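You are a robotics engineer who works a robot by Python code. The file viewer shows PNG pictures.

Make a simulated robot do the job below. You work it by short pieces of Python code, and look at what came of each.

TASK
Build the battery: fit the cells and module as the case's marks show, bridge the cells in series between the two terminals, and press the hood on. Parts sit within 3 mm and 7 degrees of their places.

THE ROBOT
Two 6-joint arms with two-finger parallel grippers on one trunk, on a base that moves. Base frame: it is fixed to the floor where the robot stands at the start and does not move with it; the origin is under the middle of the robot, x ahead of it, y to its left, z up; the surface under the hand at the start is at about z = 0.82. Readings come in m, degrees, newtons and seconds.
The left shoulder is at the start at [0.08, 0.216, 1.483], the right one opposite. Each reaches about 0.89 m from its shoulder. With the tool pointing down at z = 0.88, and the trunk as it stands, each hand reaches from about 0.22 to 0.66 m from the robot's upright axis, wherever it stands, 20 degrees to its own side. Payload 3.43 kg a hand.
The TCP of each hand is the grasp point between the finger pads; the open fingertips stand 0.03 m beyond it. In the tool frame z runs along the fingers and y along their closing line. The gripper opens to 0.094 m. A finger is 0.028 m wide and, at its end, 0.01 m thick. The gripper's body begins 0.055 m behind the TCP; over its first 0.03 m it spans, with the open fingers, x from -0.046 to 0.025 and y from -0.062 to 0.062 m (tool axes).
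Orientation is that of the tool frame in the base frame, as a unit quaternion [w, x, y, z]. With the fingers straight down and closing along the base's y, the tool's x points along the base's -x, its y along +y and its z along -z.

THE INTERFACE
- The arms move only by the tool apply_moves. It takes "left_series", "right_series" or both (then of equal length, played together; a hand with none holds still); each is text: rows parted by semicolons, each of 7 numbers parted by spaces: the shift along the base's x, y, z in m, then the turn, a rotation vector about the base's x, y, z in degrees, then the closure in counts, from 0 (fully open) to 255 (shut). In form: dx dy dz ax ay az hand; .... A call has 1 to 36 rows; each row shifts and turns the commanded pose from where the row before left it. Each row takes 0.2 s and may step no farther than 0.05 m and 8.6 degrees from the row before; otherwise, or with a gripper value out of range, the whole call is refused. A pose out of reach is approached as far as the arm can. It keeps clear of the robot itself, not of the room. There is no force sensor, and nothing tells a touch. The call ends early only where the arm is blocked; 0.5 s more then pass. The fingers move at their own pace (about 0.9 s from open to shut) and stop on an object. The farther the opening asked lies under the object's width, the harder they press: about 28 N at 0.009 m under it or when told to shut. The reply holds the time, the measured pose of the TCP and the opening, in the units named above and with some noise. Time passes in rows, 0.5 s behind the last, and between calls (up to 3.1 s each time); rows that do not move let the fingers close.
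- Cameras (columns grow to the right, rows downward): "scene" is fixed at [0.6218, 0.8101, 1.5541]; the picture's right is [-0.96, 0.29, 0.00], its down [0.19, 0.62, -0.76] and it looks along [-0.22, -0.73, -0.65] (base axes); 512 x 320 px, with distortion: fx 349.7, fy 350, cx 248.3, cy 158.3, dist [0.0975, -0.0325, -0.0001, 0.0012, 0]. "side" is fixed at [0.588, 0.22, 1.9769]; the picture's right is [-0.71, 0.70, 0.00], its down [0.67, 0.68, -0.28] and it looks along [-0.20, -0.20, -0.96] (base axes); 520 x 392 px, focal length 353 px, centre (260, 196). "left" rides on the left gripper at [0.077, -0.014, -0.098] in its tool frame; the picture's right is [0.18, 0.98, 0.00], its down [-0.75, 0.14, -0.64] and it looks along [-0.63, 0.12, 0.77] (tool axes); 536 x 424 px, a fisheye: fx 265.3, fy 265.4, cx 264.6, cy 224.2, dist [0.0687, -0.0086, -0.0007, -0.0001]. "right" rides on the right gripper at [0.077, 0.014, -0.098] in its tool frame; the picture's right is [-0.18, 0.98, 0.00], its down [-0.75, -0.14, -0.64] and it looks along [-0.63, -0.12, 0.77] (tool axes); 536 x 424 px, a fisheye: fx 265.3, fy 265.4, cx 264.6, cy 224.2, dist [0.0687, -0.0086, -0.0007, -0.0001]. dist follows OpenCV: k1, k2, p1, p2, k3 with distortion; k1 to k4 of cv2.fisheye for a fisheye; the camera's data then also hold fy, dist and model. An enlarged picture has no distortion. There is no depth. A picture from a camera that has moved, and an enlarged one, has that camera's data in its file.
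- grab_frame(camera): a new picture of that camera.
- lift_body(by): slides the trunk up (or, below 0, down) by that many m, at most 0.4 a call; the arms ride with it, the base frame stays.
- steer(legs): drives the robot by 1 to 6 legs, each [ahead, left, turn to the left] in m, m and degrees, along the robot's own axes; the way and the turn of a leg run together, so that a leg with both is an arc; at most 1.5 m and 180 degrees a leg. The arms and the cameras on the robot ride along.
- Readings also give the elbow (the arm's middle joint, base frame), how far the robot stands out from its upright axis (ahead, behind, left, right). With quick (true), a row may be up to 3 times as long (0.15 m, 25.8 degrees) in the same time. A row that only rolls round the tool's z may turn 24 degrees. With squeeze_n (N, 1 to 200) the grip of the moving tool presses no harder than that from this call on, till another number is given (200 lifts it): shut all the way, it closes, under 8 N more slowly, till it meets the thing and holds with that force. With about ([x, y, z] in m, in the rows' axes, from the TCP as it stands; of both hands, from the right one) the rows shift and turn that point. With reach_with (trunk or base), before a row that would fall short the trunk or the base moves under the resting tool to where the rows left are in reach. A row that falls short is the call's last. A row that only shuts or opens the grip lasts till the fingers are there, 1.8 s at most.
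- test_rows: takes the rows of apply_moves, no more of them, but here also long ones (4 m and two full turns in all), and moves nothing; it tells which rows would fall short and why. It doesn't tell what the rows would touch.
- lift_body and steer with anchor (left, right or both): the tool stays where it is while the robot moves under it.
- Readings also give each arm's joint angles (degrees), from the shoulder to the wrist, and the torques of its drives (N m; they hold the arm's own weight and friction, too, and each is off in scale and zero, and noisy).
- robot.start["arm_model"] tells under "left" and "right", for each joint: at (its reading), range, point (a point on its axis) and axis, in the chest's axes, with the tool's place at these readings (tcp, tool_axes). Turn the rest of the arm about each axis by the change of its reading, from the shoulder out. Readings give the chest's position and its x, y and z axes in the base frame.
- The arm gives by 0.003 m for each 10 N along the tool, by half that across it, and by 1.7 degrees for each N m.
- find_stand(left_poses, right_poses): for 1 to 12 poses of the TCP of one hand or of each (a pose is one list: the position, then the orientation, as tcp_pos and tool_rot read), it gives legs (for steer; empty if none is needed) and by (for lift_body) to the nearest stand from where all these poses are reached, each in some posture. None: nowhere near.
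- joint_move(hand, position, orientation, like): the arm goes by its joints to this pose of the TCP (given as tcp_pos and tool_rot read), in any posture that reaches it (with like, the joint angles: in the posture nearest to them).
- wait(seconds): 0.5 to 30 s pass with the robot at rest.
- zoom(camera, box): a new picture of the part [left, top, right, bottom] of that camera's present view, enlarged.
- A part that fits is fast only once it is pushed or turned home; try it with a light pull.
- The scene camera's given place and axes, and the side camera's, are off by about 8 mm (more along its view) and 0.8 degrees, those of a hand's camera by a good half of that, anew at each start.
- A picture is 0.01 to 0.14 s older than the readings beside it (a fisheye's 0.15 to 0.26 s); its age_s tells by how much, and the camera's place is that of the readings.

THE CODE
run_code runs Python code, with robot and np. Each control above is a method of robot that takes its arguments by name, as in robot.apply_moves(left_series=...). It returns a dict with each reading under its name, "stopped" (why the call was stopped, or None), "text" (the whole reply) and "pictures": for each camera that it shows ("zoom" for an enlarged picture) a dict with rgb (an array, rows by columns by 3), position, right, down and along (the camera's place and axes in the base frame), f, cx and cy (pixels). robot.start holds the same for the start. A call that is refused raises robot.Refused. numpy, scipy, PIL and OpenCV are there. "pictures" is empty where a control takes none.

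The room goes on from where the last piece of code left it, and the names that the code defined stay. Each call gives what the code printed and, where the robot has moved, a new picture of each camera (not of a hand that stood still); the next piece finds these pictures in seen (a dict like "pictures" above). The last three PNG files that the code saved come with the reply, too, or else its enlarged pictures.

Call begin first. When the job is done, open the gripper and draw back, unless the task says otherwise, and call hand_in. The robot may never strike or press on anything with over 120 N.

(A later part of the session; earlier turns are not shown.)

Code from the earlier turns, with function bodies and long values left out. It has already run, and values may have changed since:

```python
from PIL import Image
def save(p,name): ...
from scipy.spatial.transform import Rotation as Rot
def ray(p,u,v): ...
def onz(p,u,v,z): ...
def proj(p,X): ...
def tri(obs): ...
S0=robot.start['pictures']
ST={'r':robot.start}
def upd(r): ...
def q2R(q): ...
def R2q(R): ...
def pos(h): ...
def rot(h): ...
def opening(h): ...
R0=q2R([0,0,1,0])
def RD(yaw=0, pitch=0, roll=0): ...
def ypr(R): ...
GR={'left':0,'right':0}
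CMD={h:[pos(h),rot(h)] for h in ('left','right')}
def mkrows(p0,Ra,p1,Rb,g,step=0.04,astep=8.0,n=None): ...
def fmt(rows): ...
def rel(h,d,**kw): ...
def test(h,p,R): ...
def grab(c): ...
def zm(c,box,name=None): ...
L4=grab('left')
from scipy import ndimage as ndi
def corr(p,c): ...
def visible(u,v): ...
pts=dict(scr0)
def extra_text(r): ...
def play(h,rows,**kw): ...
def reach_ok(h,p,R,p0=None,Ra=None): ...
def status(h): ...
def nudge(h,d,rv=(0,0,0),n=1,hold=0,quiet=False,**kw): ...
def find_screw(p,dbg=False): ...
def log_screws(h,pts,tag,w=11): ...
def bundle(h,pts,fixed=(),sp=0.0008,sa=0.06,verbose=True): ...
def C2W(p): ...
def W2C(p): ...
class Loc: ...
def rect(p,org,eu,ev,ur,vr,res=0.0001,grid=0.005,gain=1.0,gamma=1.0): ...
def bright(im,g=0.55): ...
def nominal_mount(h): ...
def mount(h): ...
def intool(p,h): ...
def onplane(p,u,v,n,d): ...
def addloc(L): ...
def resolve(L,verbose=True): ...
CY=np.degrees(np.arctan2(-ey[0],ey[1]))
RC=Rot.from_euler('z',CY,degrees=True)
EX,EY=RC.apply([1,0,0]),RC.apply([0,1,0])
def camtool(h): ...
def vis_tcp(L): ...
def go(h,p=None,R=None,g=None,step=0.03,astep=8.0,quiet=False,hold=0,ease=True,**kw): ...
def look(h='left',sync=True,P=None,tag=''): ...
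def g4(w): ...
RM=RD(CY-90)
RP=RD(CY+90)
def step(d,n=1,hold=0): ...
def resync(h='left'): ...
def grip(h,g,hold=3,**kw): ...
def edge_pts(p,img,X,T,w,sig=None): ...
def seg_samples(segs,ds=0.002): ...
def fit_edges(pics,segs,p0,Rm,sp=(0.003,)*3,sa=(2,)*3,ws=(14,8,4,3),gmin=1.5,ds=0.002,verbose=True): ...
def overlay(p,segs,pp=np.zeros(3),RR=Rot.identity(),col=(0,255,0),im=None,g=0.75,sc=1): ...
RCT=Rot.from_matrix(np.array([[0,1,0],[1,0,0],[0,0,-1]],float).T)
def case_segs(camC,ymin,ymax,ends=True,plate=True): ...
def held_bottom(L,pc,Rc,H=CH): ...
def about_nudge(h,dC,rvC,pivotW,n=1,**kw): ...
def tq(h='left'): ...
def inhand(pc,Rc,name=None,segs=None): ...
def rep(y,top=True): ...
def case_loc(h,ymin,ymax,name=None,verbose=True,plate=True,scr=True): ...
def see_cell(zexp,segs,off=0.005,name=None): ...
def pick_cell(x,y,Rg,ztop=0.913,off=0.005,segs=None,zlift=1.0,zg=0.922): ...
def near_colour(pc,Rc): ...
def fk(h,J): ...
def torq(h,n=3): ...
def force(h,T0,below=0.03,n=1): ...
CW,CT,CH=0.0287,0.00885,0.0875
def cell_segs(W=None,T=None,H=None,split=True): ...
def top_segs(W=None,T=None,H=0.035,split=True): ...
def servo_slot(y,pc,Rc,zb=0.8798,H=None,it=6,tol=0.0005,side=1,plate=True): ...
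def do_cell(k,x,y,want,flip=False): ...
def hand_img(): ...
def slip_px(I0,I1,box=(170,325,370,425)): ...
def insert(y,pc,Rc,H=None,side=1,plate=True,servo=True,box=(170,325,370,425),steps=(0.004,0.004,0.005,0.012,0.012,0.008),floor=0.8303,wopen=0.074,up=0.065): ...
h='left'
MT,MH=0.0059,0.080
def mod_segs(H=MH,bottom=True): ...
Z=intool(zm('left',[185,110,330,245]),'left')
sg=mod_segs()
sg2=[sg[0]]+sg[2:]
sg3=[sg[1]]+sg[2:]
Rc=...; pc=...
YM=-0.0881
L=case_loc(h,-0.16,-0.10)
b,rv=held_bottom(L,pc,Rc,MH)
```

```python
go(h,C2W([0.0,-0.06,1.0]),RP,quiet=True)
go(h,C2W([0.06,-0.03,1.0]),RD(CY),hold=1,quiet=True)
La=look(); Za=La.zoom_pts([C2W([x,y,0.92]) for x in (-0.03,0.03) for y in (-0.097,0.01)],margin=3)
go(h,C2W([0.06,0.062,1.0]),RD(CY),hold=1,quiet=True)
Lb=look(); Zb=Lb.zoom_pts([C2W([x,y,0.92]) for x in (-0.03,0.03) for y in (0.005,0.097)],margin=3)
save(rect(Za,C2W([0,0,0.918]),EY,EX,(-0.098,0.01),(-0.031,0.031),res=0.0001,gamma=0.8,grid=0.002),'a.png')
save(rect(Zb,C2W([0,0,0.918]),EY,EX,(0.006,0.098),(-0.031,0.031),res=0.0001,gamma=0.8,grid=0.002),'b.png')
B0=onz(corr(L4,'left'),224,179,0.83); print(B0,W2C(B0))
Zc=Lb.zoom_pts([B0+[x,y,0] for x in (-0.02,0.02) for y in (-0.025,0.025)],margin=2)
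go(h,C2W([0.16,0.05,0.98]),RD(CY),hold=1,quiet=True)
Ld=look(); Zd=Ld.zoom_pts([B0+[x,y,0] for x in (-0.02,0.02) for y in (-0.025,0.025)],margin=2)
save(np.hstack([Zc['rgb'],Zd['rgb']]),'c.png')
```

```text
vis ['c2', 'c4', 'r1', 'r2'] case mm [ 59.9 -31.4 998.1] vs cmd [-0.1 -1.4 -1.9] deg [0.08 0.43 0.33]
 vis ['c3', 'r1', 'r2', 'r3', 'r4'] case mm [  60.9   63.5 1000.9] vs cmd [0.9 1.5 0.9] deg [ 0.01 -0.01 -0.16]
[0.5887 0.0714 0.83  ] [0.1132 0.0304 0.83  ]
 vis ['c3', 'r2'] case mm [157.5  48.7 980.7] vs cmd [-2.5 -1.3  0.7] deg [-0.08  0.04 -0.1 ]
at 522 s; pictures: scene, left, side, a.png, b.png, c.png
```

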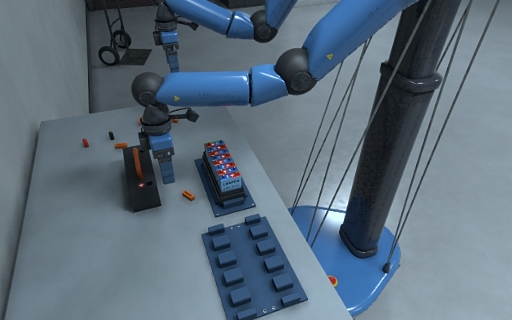

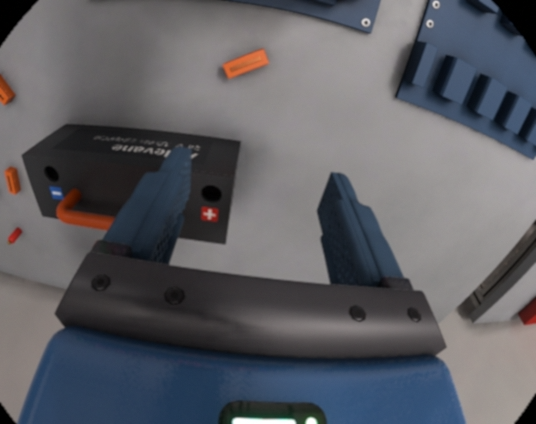

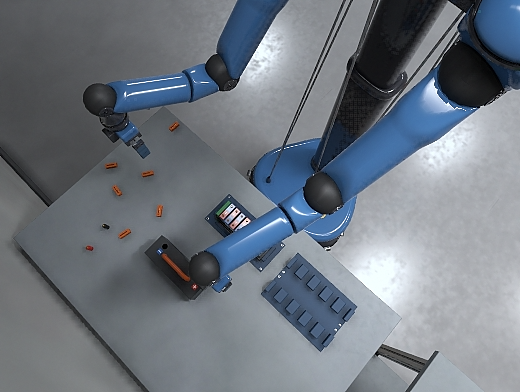

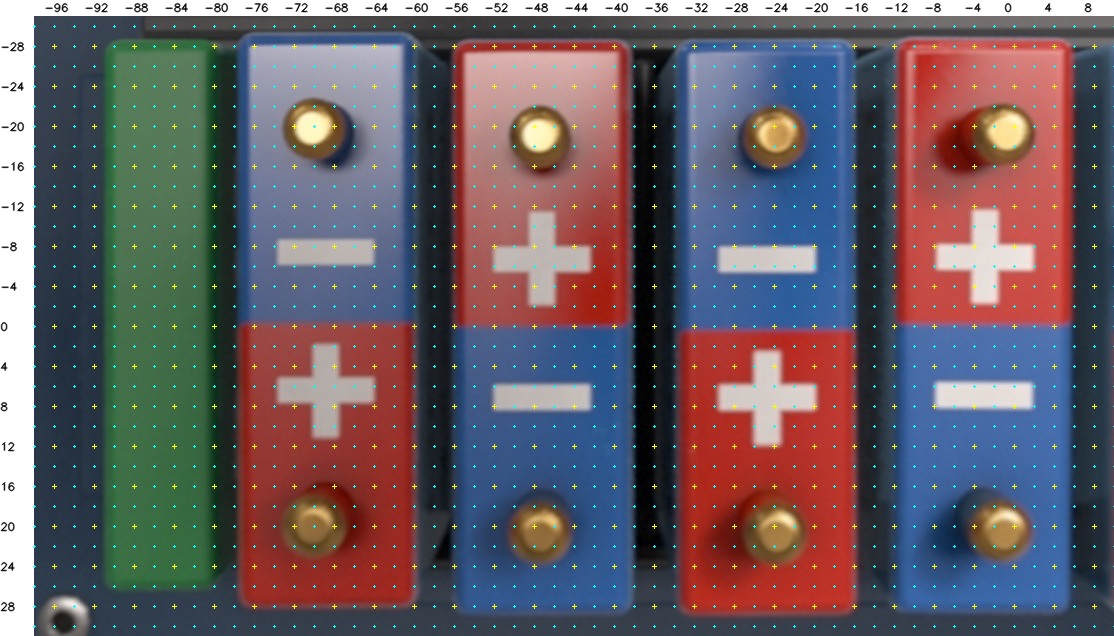

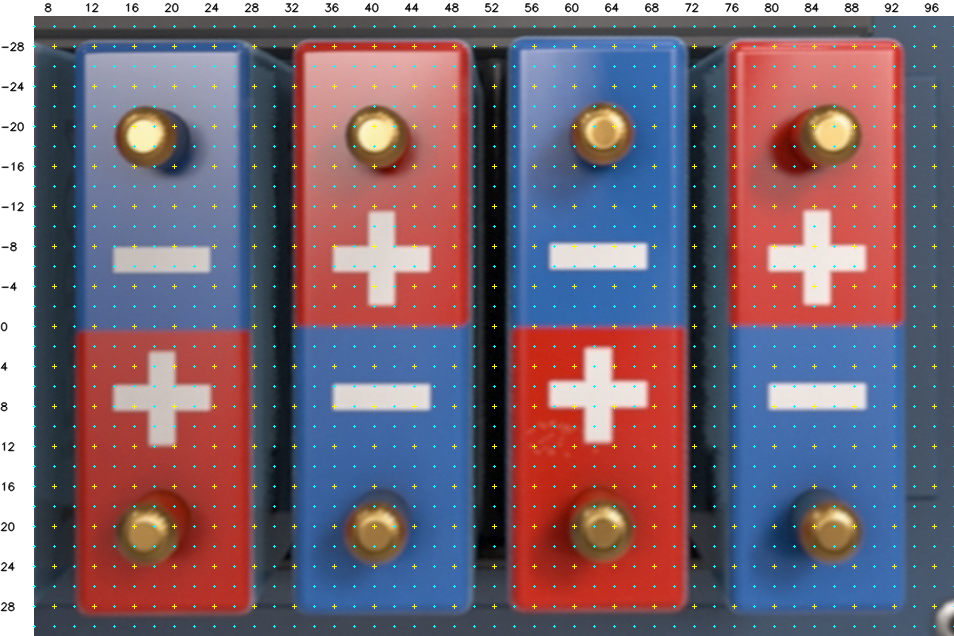

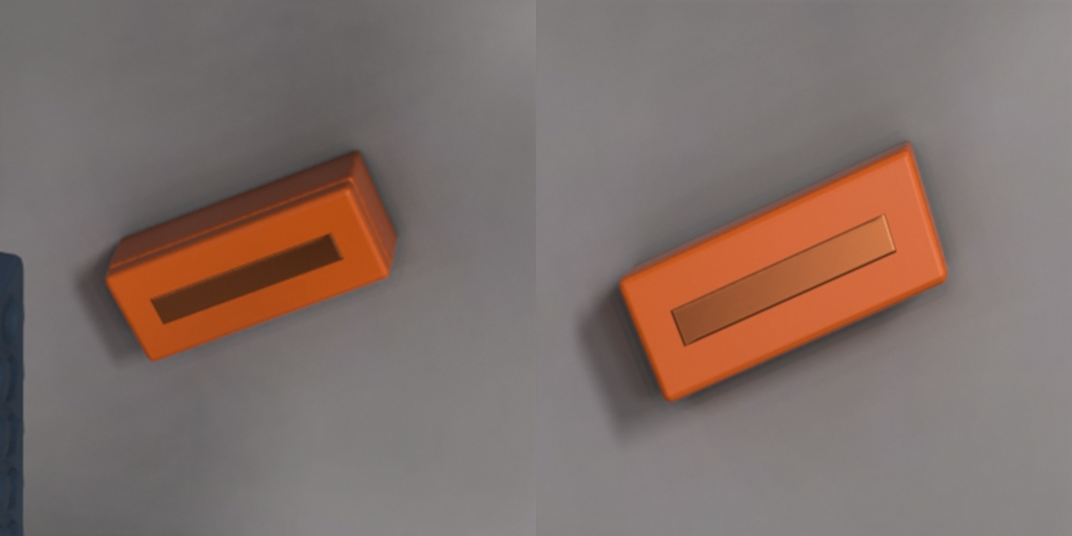

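```python
Q=[]
for a,c in [((106,277),(84,283)),((351,188),(373,146)),((390,275),(412,278)),((153,361),(134,402)),((150,299),(134,310)),((332,234),(350,215)),((343,259),(361,251)),((164,324),(149,346))]:
    X,e=tri([(Zc,*a),(Zd,*c)]); Q.append(X); print(np.round(W2C(X)*1000,1),e)
Q=np.array(Q); print([np.linalg.norm(Q[i]-Q[j])*1000 for i,j in [(0,1),(2,3),(1,2),(0,3),(4,5),(6,7),(5,6),(4,7)]])
# bottom corners: vertical below the top corners
for top,uv in [(Q[0],(122,238)),(Q[1],(359,150)),(Q[2],(399,237))]:
    zs=np.linspace(0.81,0.835,251); d=[np.linalg.norm(proj(Zc,[top[0],top[1],z])[0]-uv) for z in zs]; print(zs[np.argmin(d)],min(d))
Zs=zm('side',[70,110,240,310]); save(Zs,'a.png')
for p in ([0.80,-0.30,0.86],[0.875,-0.28,0.86],[0.765,-0.235,0.86],[0.69,-0.375,0.86],[0.65,-0.46,0.86],[0.39,-0.42,0.86]):
    print(p,robot.find_stand(right_poses=[list(p)+R2q(R0)])['text'])
print(robot.find_stand(left_poses=[[0.875,-0.28,0.86]+R2q(R0)])['text'])
```

```text
[116.    8.  832.4] [array([0.2, 0.1]), array([-0.3, -0.1])]
[ 96.3  40.3 834. ] [array([-1. , -0.3]), array([1.1, 0.5])]
[108.1  47.1 833.3] [array([0.2, 0.1]), array([-0.3, -0.1])]
[127.3  15.1 833.1] [array([0.5, 0.1]), array([-0.6, -0.2])]
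[117.4  14.4 833.9] [array([0.1, 0. ]), array([-0.1, -0. ])]
[103.2  38.7 834.1] [array([0.4, 0.1]), array([-0.5, -0.2])]
[106.4  40.5 834.4] [array([0.5, 0.2]), array([-0.6, -0.3])]
[120.8  16.5 834. ] [array([0.3, 0.1]), array([-0.3, -0.1])]
[np.float64(37.8772923343356), np.float64(37.33372585741607), np.float64(13.582962597634657), np.float64(13.427582703935794), np.float64(28.10709416627838), np.float64(27.97913210974689), np.float64(3.7233117851385336), np.float64(4.012780368062304)]
0.8192 0.9938391491229528
0.8205 0.26670765176627187
0.8202 1.996646192360783
[0.8, -0.3, 0.86] legs: [[0.225, -0.075, 0.0]]
by: -0.2
[0.875, -0.28, 0.86] legs: [[0.15, -0.15, 0.0], [0.0, 0.0, 60.0]]
by: -0.2
[0.765, -0.235, 0.86] legs: [[0.15, 0.0, 0.0], [0.0, 0.0, 15.0]]
by: -0.2
[0.69, -0.375, 0.86] legs: [[0.15, 0.0, 0.0]]
by: -0.2
[0.65, -0.46, 0.86] legs: [[0.15, 0.0, 0.0]]
by: -0.2
[0.39, -0.42, 0.86] legs: []
by: -0.1
legs: [[0.15, -0.225, 0.0], [0.0, 0.0, -60.0]]
by: -0.2
at 522 s; pictures: scene, side, a.png
```

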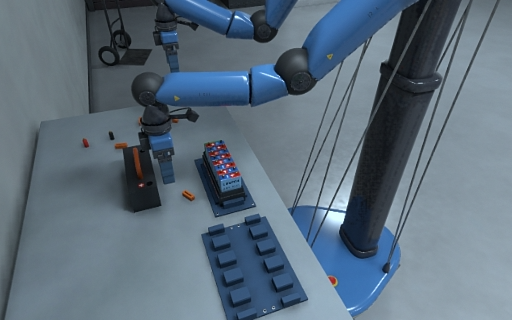

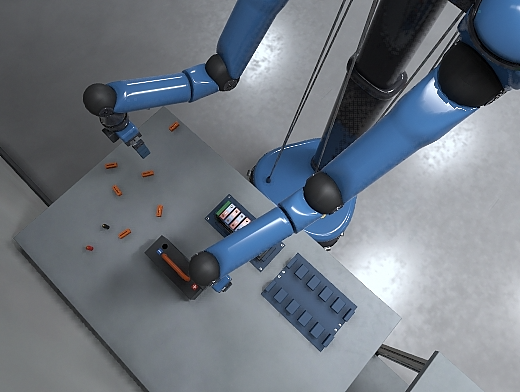

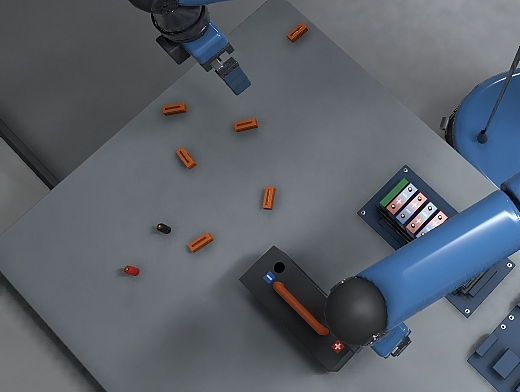

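```python
BL,BW,BH=0.019,0.007,0.0136
def br_segs(full=True):
    sl,sw,sz=0.014,0.002,0.0003
    s=[((-sw,-sl,sz),(-sw,sl,sz)),((sw,-sl,sz),(sw,sl,sz)),((-sw,-sl,sz),(sw,-sl,sz)),((-sw,sl,sz),(sw,sl,sz)),
       ((-BW,-BL+0.0003,-0.0003),(BW,-BL+0.0003,-0.0003)),((-BW,BL-0.0001,-BH+0.0004),(BW,BL-0.0001,-BH+0.0004))]
    if full: s+=[((-BW+0.0001,-BL,-0.0005),(-BW+0.0001,BL,-0.0005)),((BW-0.0001,-BL,-0.0005),(BW-0.0001,BL,-0.0005))]
    return s
def tool_zoom(h,X,m=3):
    T=intool(FISH[h],h); uv=proj(T,X); lo=uv.min(0)-m; hi=uv.max(0)+m
    return intool(zm(h,[*lo,*hi]),h)
FISH={k:{a:b for a,b in robot.start['pictures'][k].items() if a!='rgb'} for k in ('left','right')}
def box8(p,R,hx,hy,z0,z1): return [p+R.apply([x,y,z]) for x in (-hx,hx) for y in (-hy,hy) for z in (z0,z1)]
def see_bridge(h,p0,R0_=RCT,name=None,sp=(0.002,0.002,0.0008),sa=(0.3,0.3,2),ws=(40,20,8,4,3),verbose=False):
    Z=tool_zoom(h,box8(np.array(p0),R0_,BW+0.002,BL+0.002,-BH,0))
    a,b=fit_edges(Z,br_segs(),p0,R0_,sp=sp,sa=sa,ws=ws,ds=0.001,verbose=verbose)
    if name: save(overlay(Z,br_segs(),a,b),name)
    return a,b,Z
bc=Q[4:].mean(0); d=(Q[5]-Q[4])+(Q[6]-Q[7]); byaw=np.degrees(np.arctan2(-d[0],d[1])); print(bc,byaw)
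Rg=RD(byaw-90)
go(h,[bc[0],bc[1],0.98],Rg,g=g4(0.036),quiet=True)
go(h,[bc[0],bc[1],0.885],Rg,step=0.015,hold=1)
L=Loc(h,{},verbose=False); p,R=vis_tcp(L)
a,b,Z=see_bridge(h,R.inv().apply([bc[0],bc[1],0.8337]-p),name='a.png',verbose=True); print(a*1000,(RCT.inv()*b).as_rotvec(degrees=True))
```

```text
[0.5876 0.0685 0.8341] 33.41607640600333
left t=527.4 pos [0.5894 0.0695 0.8871] ypr [-56.7  -0.3   0. ] open 0.0358 err [1.8 1.  2.1] J [-16.0, 32.8, 0.0, 44.5, 0.1, -77.0, -40.7] T [-0.76, 12.14, 0.54, 8.87, -0.07, -0.07, 0.01]
  seg res px [None, None, None, None, None, None, None, None]
[ 0.648  -0.4157 51.2724] [0. 0. 0.]
at 527 s; pictures: scene, left, side, a.png
```

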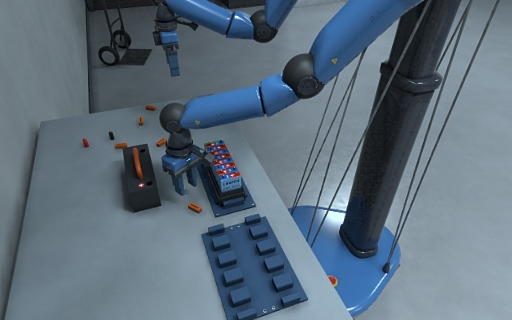

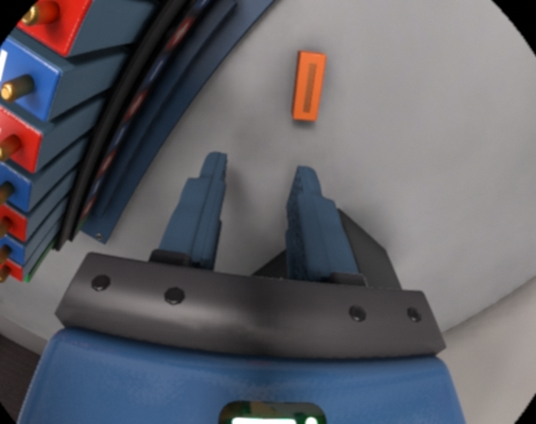

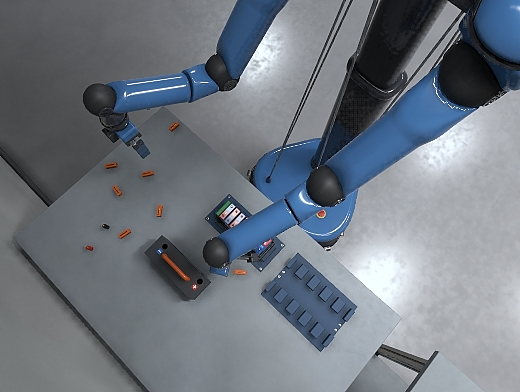

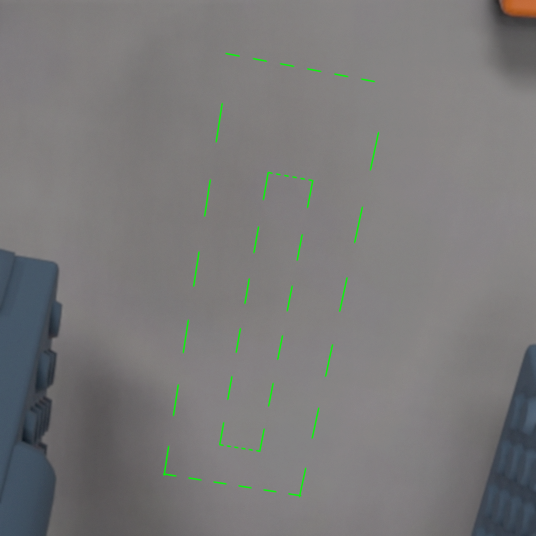

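```python
print(ST['r']['text'])
def orange_blobs(p,z=0.831,amin=30):
    im=p['rgb'].astype(int); R_,G_,B_=im[...,0],im[...,1],im[...,2]
    m=(R_>90)&(R_>G_*1.45)&(R_>B_*1.9)&(G_>R_*0.27)
    m=ndi.binary_fill_holes(m); lab,n=ndi.label(m); out=[]
    for i in range(1,n+1):
        v,u=np.nonzero(lab==i)
        if len(u)<amin: continue
        k=max(1,len(u)//300); X=np.array([onz(p,a,b,z) for a,b in zip(u[::k],v[::k])])[:,:2]
        c=X.mean(0); w,V=np.linalg.eigh(np.cov((X-c).T)); d=V[:,1]
        yaw=(np.degrees(np.arctan2(-d[0],d[1]))+90)%180-90
        out.append(dict(c=c,yaw=yaw,size=np.sqrt(12*w),uv=(u.mean(),v.mean())))
    return out
P=corr(grab(h),h)
for o in orange_blobs(P): print(o)
Zs2=zm('side',[70,110,270,310]); save(Zs2,'a.png')
upd(robot.wait(seconds=2)); P=corr(grab(h),h)
for o in orange_blobs(P): print(o)
```

```text
clock: 527.4
left_tcp_pos: [0.5894, 0.0695, 0.8871]
left_tool_rot: [0.002, 0.475, 0.88, -0.001]
left_opening: 0.0358
left_joint angles: [-16.0, 32.8, 0.0, 44.5, 0.1, -77.0, -40.7]
left_joint torques: [-0.76, 12.14, 0.54, 8.87, -0.07, -0.07, 0.01]
left_elbow: [0.3005, 0.152, 1.1953]
right_tcp_pos: [0.5475, -0.3512, 1.055]
right_tool_rot: [0.0, 0.0, 1.0, 0.001]
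right_opening: 0.0939
right_joint angles: [16.3, 23.8, 0.0, 90.0, 0.0, -113.9, -16.3]
right_joint torques: [-0.19, 15.38, -0.23, 6.58, -0.1, -0.14, 0.07]
right_elbow: [0.2534, -0.2653, 1.1639]
left joints allow a turn about the tool's z of: [130.0, -210.0]
trunk travel left (down, up): [-0.814, 0.026]
robot x, y, heading: [0.0014, 0.0025, 0.1]
stands out: [0.643, 0.332, 0.304, 0.414]
chest position: [-0.0007, 0.0009, 1.483]
chest axes: [[1.0, 0.0, -0.0004], [0.0, 1.0, 0.0001], [0.0004, -0.0001, 1.0]]
{'c': array([0.4228, 0.0504]), 'yaw': np.float64(78.9384883597707), 'size': array([0.0226, 0.0351]), 'uv': (np.float64(36.19252873563219), np.float64(25.879310344827587))}
{'c': array([0.4498, 0.0591]), 'yaw': np.float64(2.364322942560264), 'size': array([0.0015, 0.0149]), 'uv': (np.float64(71.31372549019608), np.float64(34.07843137254902))}
{'c': array([0.5754, 0.1213]), 'yaw': np.float64(40.0542521916976), 'size': array([0.015 , 0.0389]), 'uv': (np.float64(307.915715062534), np.float64(85.23327895595432))}
{'c': array([ 0.4382, -0.0356]), 'yaw': np.float64(68.04837590902073), 'size': array([0.0376, 0.0422]), 'uv': (np.float64(18.80682510664229), np.float64(141.13345521023766))}
{'c': array([ 0.449 , -0.1249]), 'yaw': np.float64(52.85940534768295), 'size': array([0.0263, 0.0469]), 'uv': (np.float64(15.824175824175825), np.float64(216.5934065934066))}
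{'c': array([ 0.4504, -0.2331]), 'yaw': np.float64(50.377190464763004), 'size': array([0.0396, 0.042 ]), 'uv': (np.float64(12.25), np.float64(267.2368421052632))}
{'c': array([0.4229, 0.0497]), 'yaw': np.float64(79.88282639901502), 'size': array([0.0231, 0.035 ]), 'uv': (np.float64(35.932291666666664), np.float64(27.184895833333332))}
{'c': array([0.4509, 0.0595]), 'yaw': np.float64(2.6602017129667104), 'size': array([0.0017, 0.0142]), 'uv': (np.float64(72.90566037735849), np.float64(34.81132075471698))}
{'c': array([0.5759, 0.1211]), 'yaw': np.float64(40.47647711769423), 'size': array([0.015 , 0.0386]), 'uv': (np.float64(307.99945355191255), np.float64(86.54972677595629))}
{'c': array([ 0.4284, -0.0351]), 'yaw': np.float64(-6.754441578449672), 'size': array([0.0299, 0.0435]), 'uv': (np.float64(10.143686502177069), np.float64(134.12481857764877))}
{'c': array([ 0.4507, -0.1282]), 'yaw': np.float64(41.39388506872359), 'size': array([0.0304, 0.0512]), 'uv': (np.float64(16.979591836734695), np.float64(219.64285714285714))}
{'c': array([ 0.448 , -0.2377]), 'yaw': np.float64(-36.843282744348556), 'size': array([0.0379, 0.0536]), 'uv': (np.float64(10.744444444444444), np.float64(268.0111111111111))}
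at 529 s; pictures: scene, side, a.png
```

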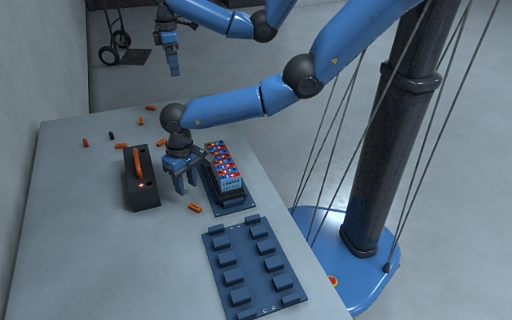

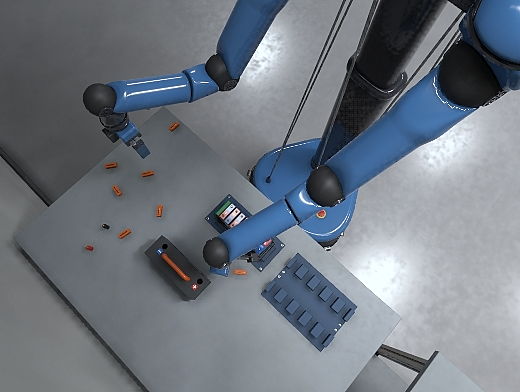

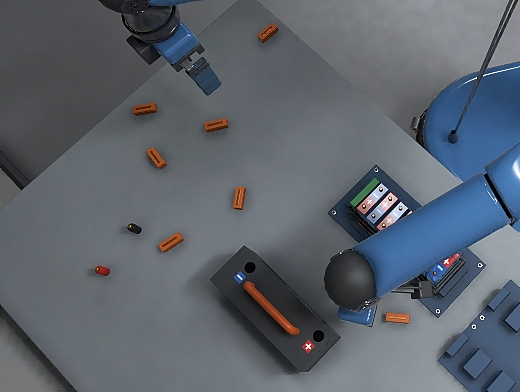

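```python
def nearest_bridge(h,guess,maxd=0.09):
    P=corr(grab(h),h); c=[o for o in orange_blobs(P) if 0.030<o['size'][1]<0.052 and 0.010<o['size'][0]<0.028 and np.linalg.norm(o['c']-np.array(guess)[:2])<maxd]
    c.sort(key=lambda o:np.linalg.norm(o['c']-np.array(guess)[:2])); return c[0] if c else None
def bridge_world(h,c,yaw,name=None,zt=0.8337):
    L=Loc(h,{},verbose=False); p,R=vis_tcp(L)
    Rb=Rot.from_euler('z',yaw,degrees=True)
    if Rb.apply([0,1,0])@R.apply([1,0,0])<0: Rb=Rb*Rot.from_euler('z',180,degrees=True)
    a,b,Z=see_bridge(h,R.inv().apply([c[0],c[1],zt]-p),R.inv()*Rb,name=name,sa=(0.3,0.3,4))
    return p+R.apply(a),(R*b).as_euler('ZYX',degrees=True)[0],a,b
go(h,[0.5757,0.1212,0.89],RD(40.3-90),step=0.015,hold=1)
o=nearest_bridge(h,[0.5757,0.1212]); print(o)
w,yw,a,b=bridge_world(h,[0.5757,0.1212],40.3,'a.png'); print(w,yw,a*1000,(RCT.inv()*b).as_rotvec(degrees=True))
```

```text
left t=531.3 pos [0.5767 0.1216 0.8886] ypr [-50.   -0.3  -0. ] open 0.0358 err [ 1.   0.4 -1.4] J [-10.6, 26.6, 0.0, 55.6, 0.2, -81.9, -39.3] T [-0.81, 11.47, 0.32, 8.66, -0.02, -0.06, 0.07]
{'c': array([0.5755, 0.1238]), 'yaw': np.float64(40.91058202252799), 'size': array([0.0144, 0.0418]), 'uv': (np.float64(260.59806835066865), np.float64(152.8521545319465))}
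[0.5772 0.1222 0.834 ] 40.30030775196219 [ 1.2007  0.8966 54.3639] [ 0.3902 -0.0485  0.0982]
at 531 s; pictures: scene, left, side, a.png
```

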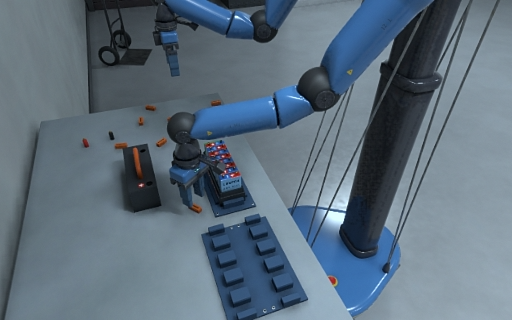

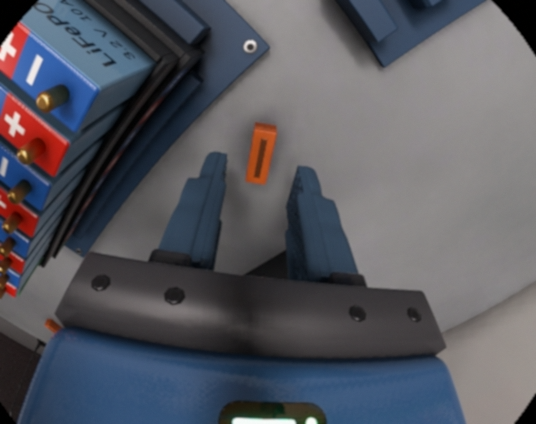

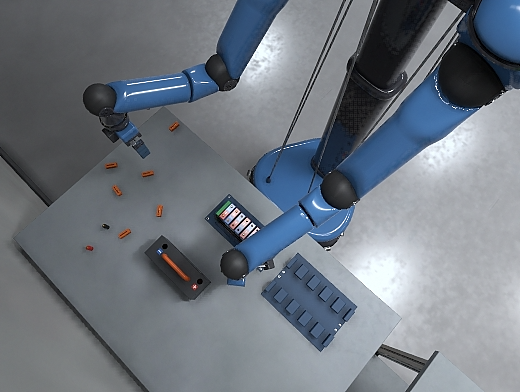

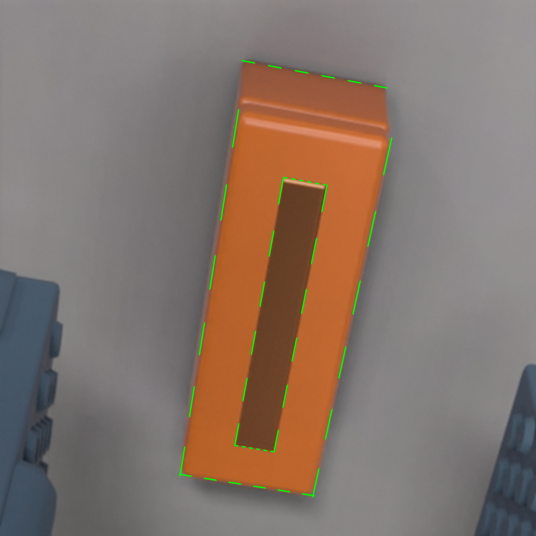

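```python
def descend_on_bridge(h,a,b,zg=0.0197):
    for zt in (0.030,zg):
        e=a-np.array([0,0.0004,zt]); yawe=(RCT.inv()*b).as_rotvec(degrees=True)[2]
        d=CMD[h][1].apply(e); n=max(1,int(np.ceil(np.linalg.norm(d)/0.007)))
        nudge(h,d,[0,0,yawe if abs(yawe)>0.5 else 0],n=n,hold=1,quiet=True)
        a,b,Z=see_bridge(h,[0,0.0004,zt],name='a.png',sp=(0.002,0.002,0.002)); print(' bridge in tool',np.round(a*1000,1),np.round((RCT.inv()*b).as_rotvec(degrees=True),1),'tcp z',pos(h)[2])
        assert np.linalg.norm(a-[0,0,zt])<0.005
    if a[2]>zg+0.0012:
        nudge(h,[0,0,zg+0.0003-a[2]],hold=1,quiet=True)
        a,b,Z=see_bridge(h,[0,0.0004,zg],name='a.png',sp=(0.002,0.002,0.002)); print(' bridge in tool',np.round(a*1000,1),'tcp z',pos(h)[2])
    return a,b
def close_on(h,w):
    GR[h]=g4(w+0.005); play(h,[[0]*6+[GR[h]]]*2)
    GR[h]=255; play(h,[[0]*6+[255]]*4); print(' opening',opening(h))
a,b=descend_on_bridge(h,a,b)
close_on(h,0.014)
rel(h,[0,0,0.02],step=0.008,quiet=True,hold=1)
pb,Rb,Z=see_bridge(h,[a[0],0.0004,a[2]],name='b.png',sp=(0.002,0.001,0.001),sa=(1,1,1),verbose=True); print(pb*1000,(RCT.inv()*Rb).as_rotvec(degrees=True))
```

```text
bridge in tool [-0.9  0.1 32.1] [0.2 0.1 0.1] tcp z 0.8669
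 bridge in tool [-0.6 -0.2 20.9] [0.1 0.1 0.1] tcp z 0.8534
 bridge in tool [-0.7 -0.2 18.5] tcp z 0.8525
 opening 0.0136
  seg res px [-0.1, -0.1, -0.5, -1.1, -0.3, 0.5, -0.3, 0.4]
[-0.5157  0.3654 18.191 ] [1.0547 1.1596 0.0098]
at 538 s; pictures: scene, left, side, a.png, b.png
```

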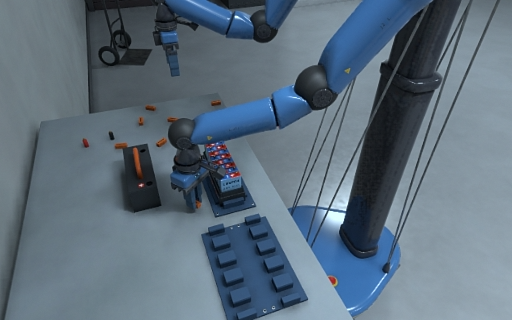

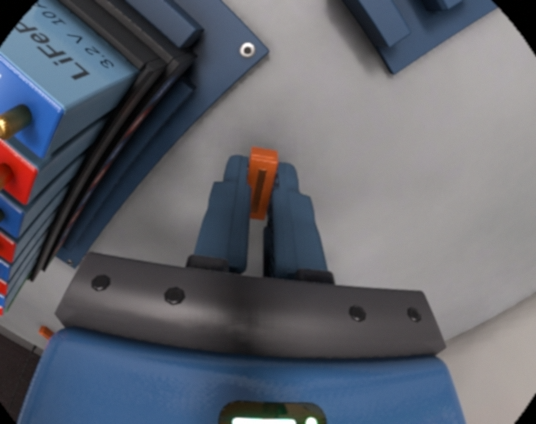

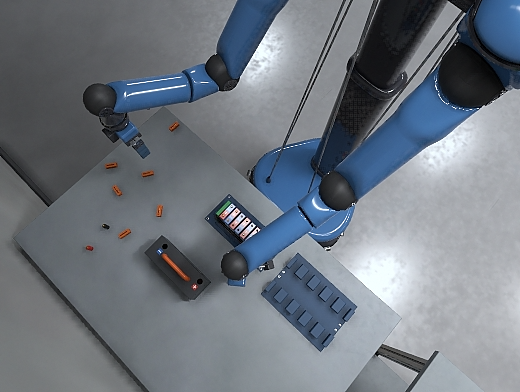

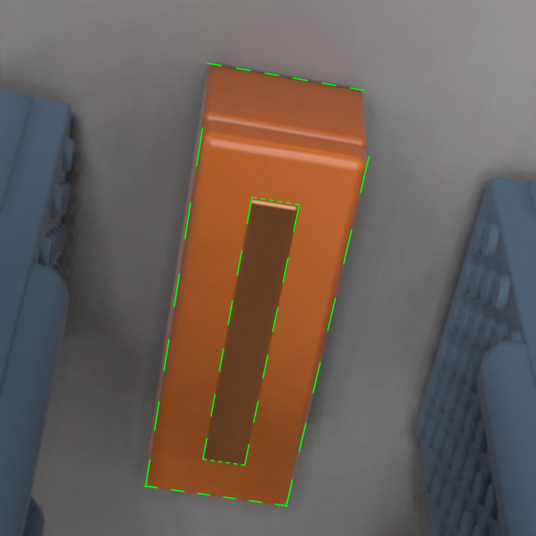

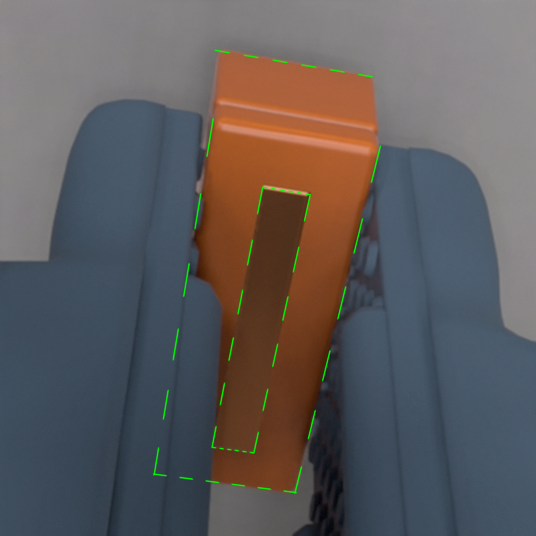

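```python
pb,Rb,Z=see_bridge(h,[a[0],0.0004,a[2]],sp=(0.001,0.001,0.0005),sa=(0.1,0.1,0.5),ws=(8,4,3),verbose=True); print(pb*1000,(RCT.inv()*Rb).as_rotvec(degrees=True))
CELL={1:[-0.0006,-0.0688],2:[0.0001,-0.0472],3:[0.0002,-0.0247],4:[0,-0.0029],5:[0.0003,0.0188],6:[0.0001,0.0407],7:[0,0.0625],8:[0,0.0844]}
PX=0.019; ZT=0.918
def pole(k,s): return np.array([CELL[k][0]+s*PX,CELL[k][1]])
rel(h,[0,0,0.995-CMD[h][0][2]],quiet=True)
tg=0.5*(pole(7,1)+pole(8,1))
go(h,C2W([tg[0],tg[1],0.995]),RM,quiet=True)
go(h,C2W([tg[0],tg[1],0.968]),RM,step=0.008,hold=1,quiet=True)
L=look(); print(held_bottom(L,pb,Rb,BH))
Z=L.zoom_pts([C2W([x,y,0.92]) for x in (-0.03,0.03) for y in (0.05,0.097)],margin=3)
save(Z,'a.png')
save(rect(Z,C2W([0,0,0.918]),EX,-EY,(-0.031,0.031),(-0.098,-0.048),res=0.0001,gamma=0.8,grid=0.002),'b.png')
```

```text
seg res px [0.0, -0.3, -1.0, -0.8, -0.0, 0.4, -0.5, 0.3]
[-0.6196  0.4061 18.6564] [ 0.0104  0.0091 -0.0808]
 vis ['c2', 'c3'] case mm [ 20.7  75.6 969. ] vs cmd [1.7 2.2 1. ] deg [-0.12 -0.11  0.34]
(array([0.0211, 0.0749, 0.9367]), array([-0.1137, -0.0963,  0.2637]))
at 544 s; pictures: scene, left, side, a.png, b.png
```

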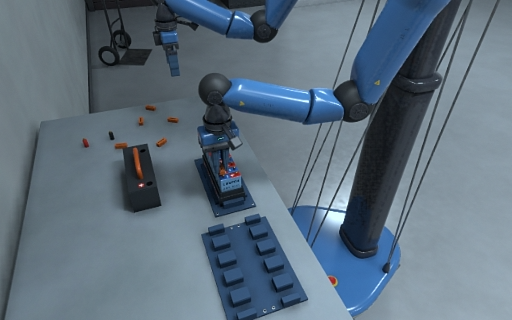

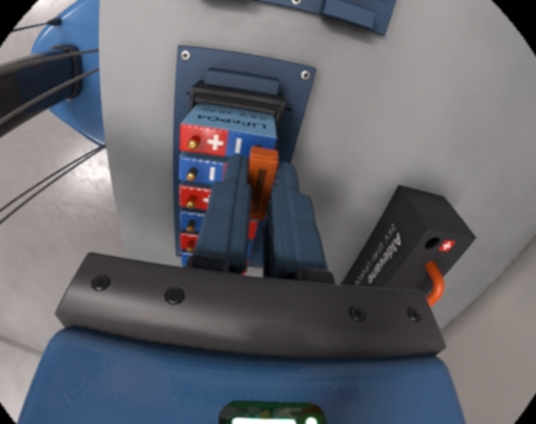

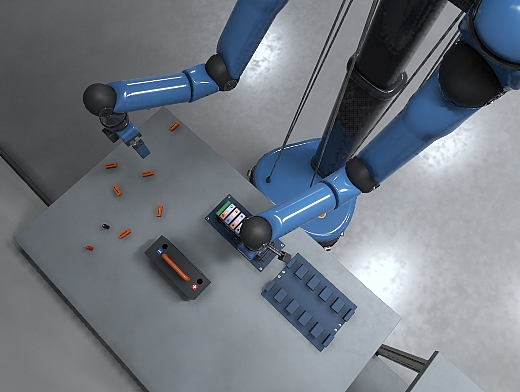

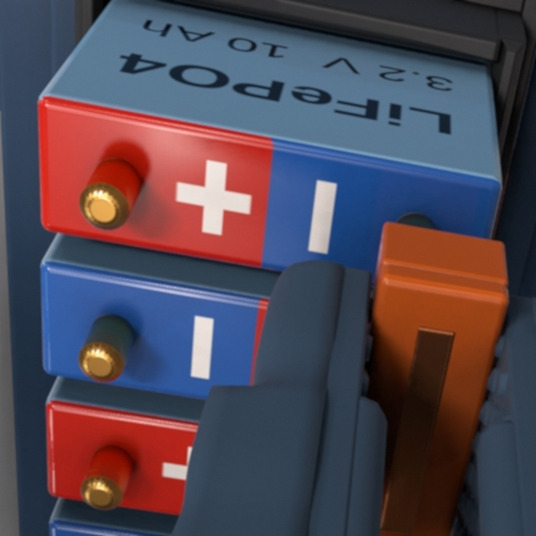

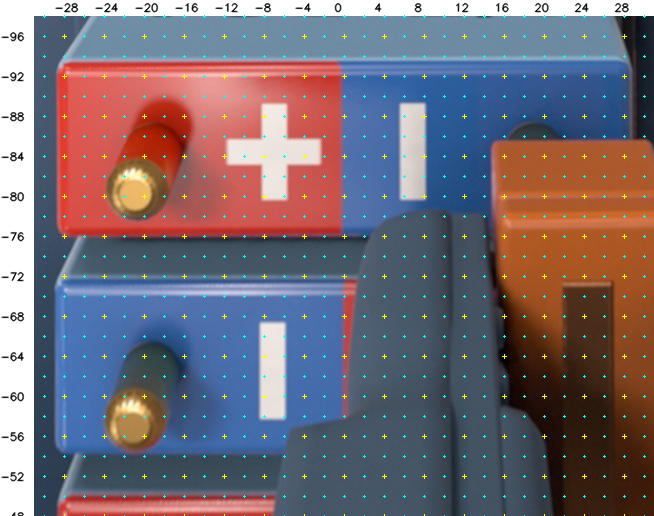

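```python
CP={k:pts[k] for k in ('c1','c2','c3','c4')}
def loc2(h):
    L=Loc(h,CP,verbose=False,maxerr=0.005); L.p,L.R=vis_tcp(L); return L
def servo_part(h,tg,zb,pb,Rb,H,tol=0.0005,it=8,locf=None,yaw=True):
    locf=locf or loc2
    for i in range(it):
        L=locf(h); CMD[h]=[L.p,L.R]
        b,rv=held_bottom(L,pb,Rb,H); e=np.array([tg[0],tg[1],zb])-b
        if not yaw: rv[2]=0
        print('  bottom err mm',np.round(-e*1000,1),'tilt',np.round(rv,2),len(L.obs))
        if abs(e[0])<tol and abs(e[1])<tol and abs(e[2])<0.0015 and np.abs(rv).max()<0.5: return L
        k=0.75; e[:2]*=k
        if -0.001<e[2]<0.001: e[2]=0
        if e[2]<0: e[2]*=0.85
        rv=np.where(np.abs(rv)>0.3,rv,0)
        about_nudge(h,e,-rv*k,C2W(b),n=max(1,int(np.linalg.norm(e)/0.003)),quiet=True,hold=1)
    return None
def probe(h,dz,tg,pb,Rb,H,T0,dxy=(0,0),locf=None,n=2):
    nudge(h,RC.apply([dxy[0],dxy[1],dz]),quiet=True)
    L=(locf or loc2)(h); b,rv=held_bottom(L,pb,Rb,H); F=force(h,T0,below=0.03,n=n)
    print('  dz %.1f'%(dz*1000),'bottom',np.round((b-[tg[0],tg[1],0])*1000,1),np.round(rv,1),'lag %.1f'%((L.p[2]-CMD[h][0][2])*1000),'F',np.round(F,1),len(L.obs))
    return L,b,F
L=servo_part(h,tg,0.9295,pb,Rb,BH)
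assert L
T0=torq(h,4)
for i in range(10):
    L,b,F=probe(h,-0.002,tg,pb,Rb,BH,T0)
    if F[2]<-9: break
p2,R2,Z=see_bridge(h,pb,Rb,name='a.png',sp=(0.001,0.001,0.001),sa=(1,1,1),ws=(12,6,3)); print((p2-pb)*1000,(Rb.inv()*R2).as_rotvec(degrees=True))
u,v=proj(S0['scene'],C2W([0.02,0.07,0.92]))[0]; zm('scene',[u-32,v-22,u+32,v+18],'b.png')
```

```text
bottom err mm [2.1 1.5 7.2] tilt [-0.11 -0.1   0.26] 2
  bottom err mm [ 1.6 -1.1 -0.7] tilt [-0.05  0.1   0.27] 2
  bottom err mm [ 1.1 -0.9 -0. ] tilt [-0.18 -0.04  0.19] 2
  bottom err mm [-0.4  1.  -0.1] tilt [-0.2   0.01  0.2 ] 2
  bottom err mm [-1.1  1.2  0.3] tilt [-0.14  0.03  0.24] 2
  bottom err mm [ 0.   0.1 -0.4] tilt [-0.08  0.09  0.17] 2
  dz -2.0 bottom [  1.3  -0.5 927.4] [-0.2  0.1  0.2] lag 0.4 F [ 0.2  0.2 -0.3] 2
  dz -2.0 bottom [  0.8  -0.3 926.6] [-0.2  0.   0.3] lag 1.6 F [ 0.2  0.1 -0.9] 2
  dz -2.0 bottom [  0.6  -0.3 924.5] [-0.1  0.1  0.2] lag 1.4 F [ 0.3  0.1 -0.5] 2
  dz -2.0 bottom [ -0.1  -0.  922. ] [-0.2 -0.   0.3] lag 1.0 F [ 0.4  0.2 -0.7] 2
  dz -2.0 bottom [  0.1  -0.6 921.1] [-0.1  0.1  0.2] lag 2.1 F [ 0.2 -1.6 -0.9] 2
  dz -2.0 bottom [ -0.   -0.5 919.4] [-0.2 -0.1  0.2] lag 2.3 F [-0.6 -0.2 -1.6] 2
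  dz -2.0 bottom [ -0.6  -0.6 918.7] [-0.2 -0.2  0.2] lag 3.6 F [ 0.6 -0.5 -6.2] 2
  dz -2.0 bottom [ -0.6  -0.6 918.6] [-0.2 -0.2  0.2] lag 5.6 F [  0.4  -0.5 -11.2] 2
[ 0.2184 -0.0275 -0.4886] [0.3753 0.3223 0.4076]
at 557 s; pictures: scene, left, side, a.png, b.png
```

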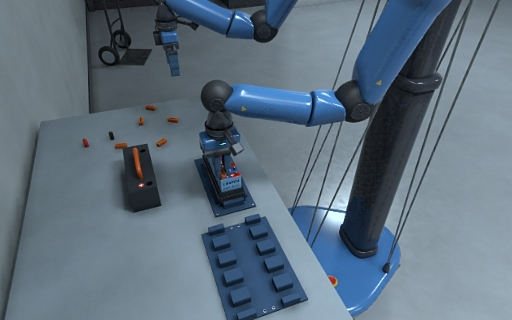

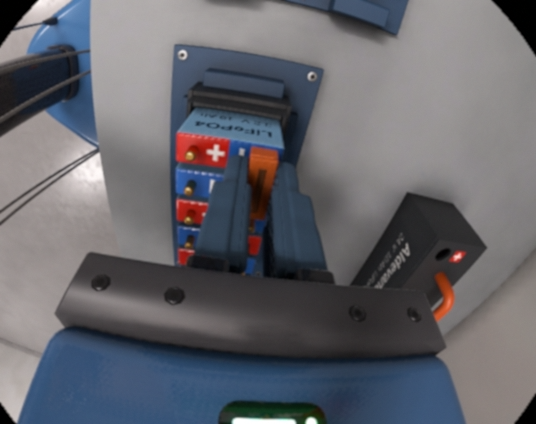

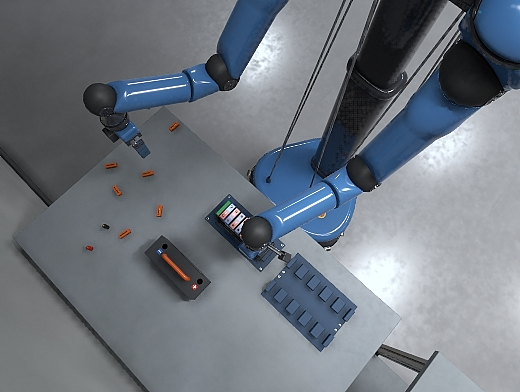

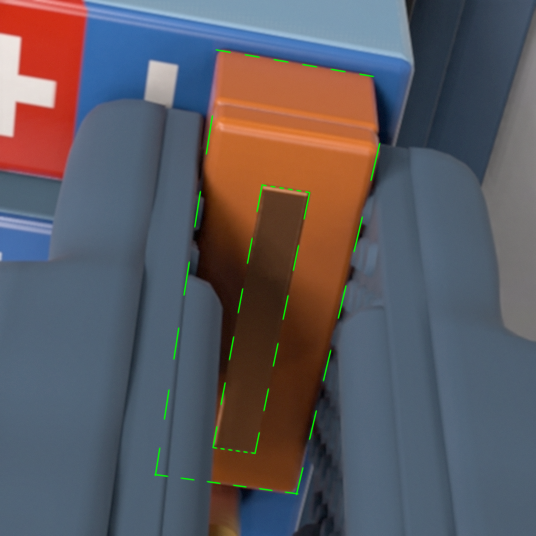

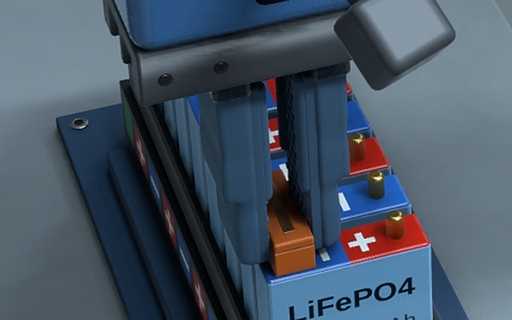

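```python
for dz in (-0.002,-0.002,0.004,0.004,0.002,0.002,0.002):
    L,b,F=probe(h,dz,tg,pb,Rb,BH,T0,n=3)
    if F[2]>6: break
zm('scene',[u-32,v-22,u+32,v+18],'b.png')
Z=L.zoom_pts([C2W([x,y,0.92]) for x in (-0.03,0.03) for y in (0.05,0.097)],margin=3)
save(rect(Z,C2W([0,0,0.918]),EX,-EY,(-0.031,0.031),(-0.098,-0.048),res=0.0001,gamma=0.8,grid=0.002),'a.png')
```

```text
dz -2.0 bottom [ -0.4  -0.6 918.5] [-0.2 -0.2  0.3] lag 7.5 F [  1.5  -3.6 -15.6] 2
  dz -2.0 bottom [ -0.5  -0.7 918.5] [-0.1 -0.2  0.3] lag 9.4 F [  2.6  -5.1 -20.8] 2
  dz 4.0 bottom [ -0.1  -0.8 918.7] [-0.1 -0.   0.3] lag 5.6 F [  2.   -1.6 -10.8] 2
  dz 4.0 bottom [ -0.   -0.8 918.3] [-0.1  0.   0.3] lag 1.2 F [ 0.5 -0.5 -3.8] 2
  dz 2.0 bottom [ -0.2  -0.8 918.3] [0.  0.  0.3] lag -0.8 F [ 0.1 -1.1 -0.6] 2
  dz 2.0 bottom [ -0.5  -0.8 919.5] [-0.1 -0.1  0.3] lag -1.6 F [-1.4 -1.1  0.9] 2
  dz 2.0 bottom [ -0.9  -1.3 922.8] [-0.1 -0.   0.2] lag -0.3 F [ 0.  -0.3 -0.2] 2
at 567 s; pictures: scene, left, side, b.png, a.png
```

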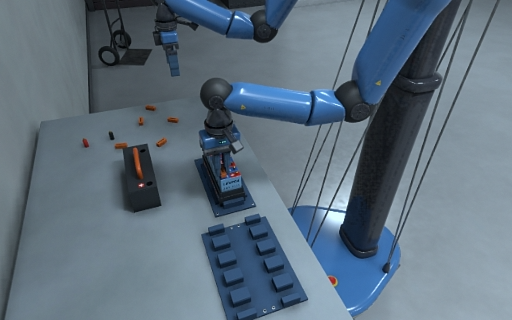

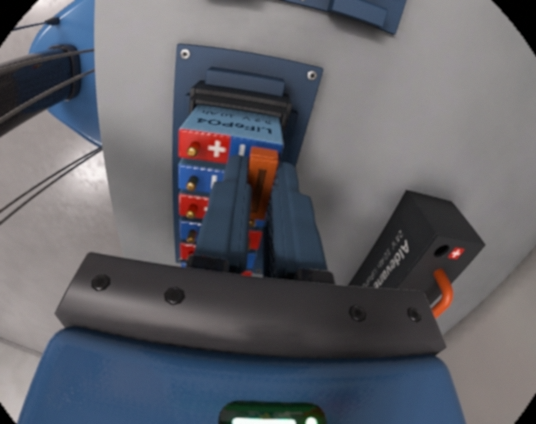

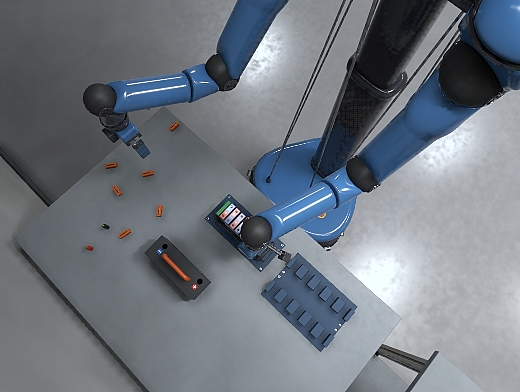

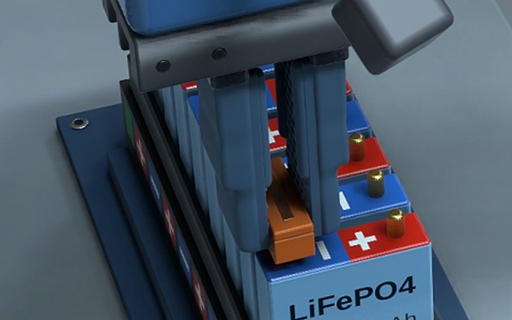

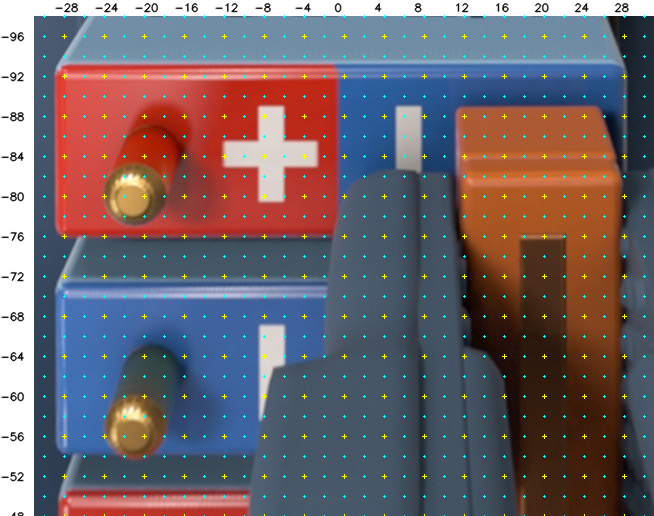

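```python
I0=zm(h,[225,140,305,230])['rgb']
L,b,F=probe(h,-0.003,tg,pb,Rb,BH,T0,dxy=(0.0004,0.0008))
for dz in (-0.004,-0.004,-0.004,-0.003,-0.003,-0.003):
    L,b,F=probe(h,dz,tg,pb,Rb,BH,T0,n=3,dxy=np.clip(-0.0002*F[:2]*(np.abs(F[:2])>2),-0.001,0.001))
    if F[2]<-37: break
I1=zm(h,[225,140,305,230])['rgb']
zm('scene',[u-32,v-22,u+32,v+18],'b.png')
up=-F[2]*0.00036
L,b,F=probe(h,up,tg,pb,Rb,BH,T0,n=3)
for dz in (0.002,0.002,0.002,0.002):
    L,b,F=probe(h,dz,tg,pb,Rb,BH,T0,n=3)
    if F[2]>6 or b[2]>0.921: break
save(np.hstack([I0,I1]),'a.png')
zm('scene',[u-32,v-22,u+32,v+18],'c.png')
```

```text
dz -3.0 bottom [ -0.6  -1.  921.3] [-0.1  0.   0.2] lag 1.2 F [ 0.2 -0.6 -0.5] 2
  dz -4.0 bottom [ -1.2  -0.4 918.7] [-0.2 -0.1  0.2] lag 2.6 F [ 0.9  0.5 -4.4] 2
  dz -4.0 bottom [ -1.   -0.3 918.5] [-0.1 -0.2  0.2] lag 6.5 F [  2.4  -1.2 -13.1] 2
  dz -4.0 bottom [ -0.9  -0.3 918.6] [-0.2 -0.3  0.3] lag 10.5 F [  1.   -1.4 -21.7] 2
  dz -3.0 bottom [ -0.8  -0.4 918.4] [-0.2 -0.6  0.3] lag 13.3 F [  1.6  -2.2 -27.5] 2
  dz -3.0 bottom [ -0.7  -0.3 918.3] [-0.2 -0.7  0.3] lag 16.3 F [  3.5  -1.  -34.1] 2
  dz -3.0 bottom [  0.4  -0.5 917.1] [-0.3 -0.2  0.2] lag 18.1 F [  4.2  -0.8 -34.7] 2
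  dz 12.5 bottom [ -0.6   0.2 915.1] [-0.4 -0.2  0.3] lag 3.5 F [-0.9  0.8 -5.1] 2
  dz 2.0 bottom [ -0.9   0.  915. ] [-0.4 -0.2  0.3] lag 1.4 F [-1.7  0.8 -1.8] 2
  dz 2.0 bottom [ -1.1   0.3 915.5] [-0.1  0.1  0.2] lag -0.1 F [-0.1  0.1 -0.3] 2
  dz 2.0 bottom [ -1.    0.2 916.5] [-0.1  0.1  0.2] lag -1.1 F [-0.1  0.1 -0.2] 2
  dz 2.0 bottom [ -1.    0.4 918.1] [-0.2 -0.   0.3] lag -1.5 F [-1.1  0.2  0.5] 2
at 585 s; pictures: scene, left, side, b.png, a.png, c.png
```

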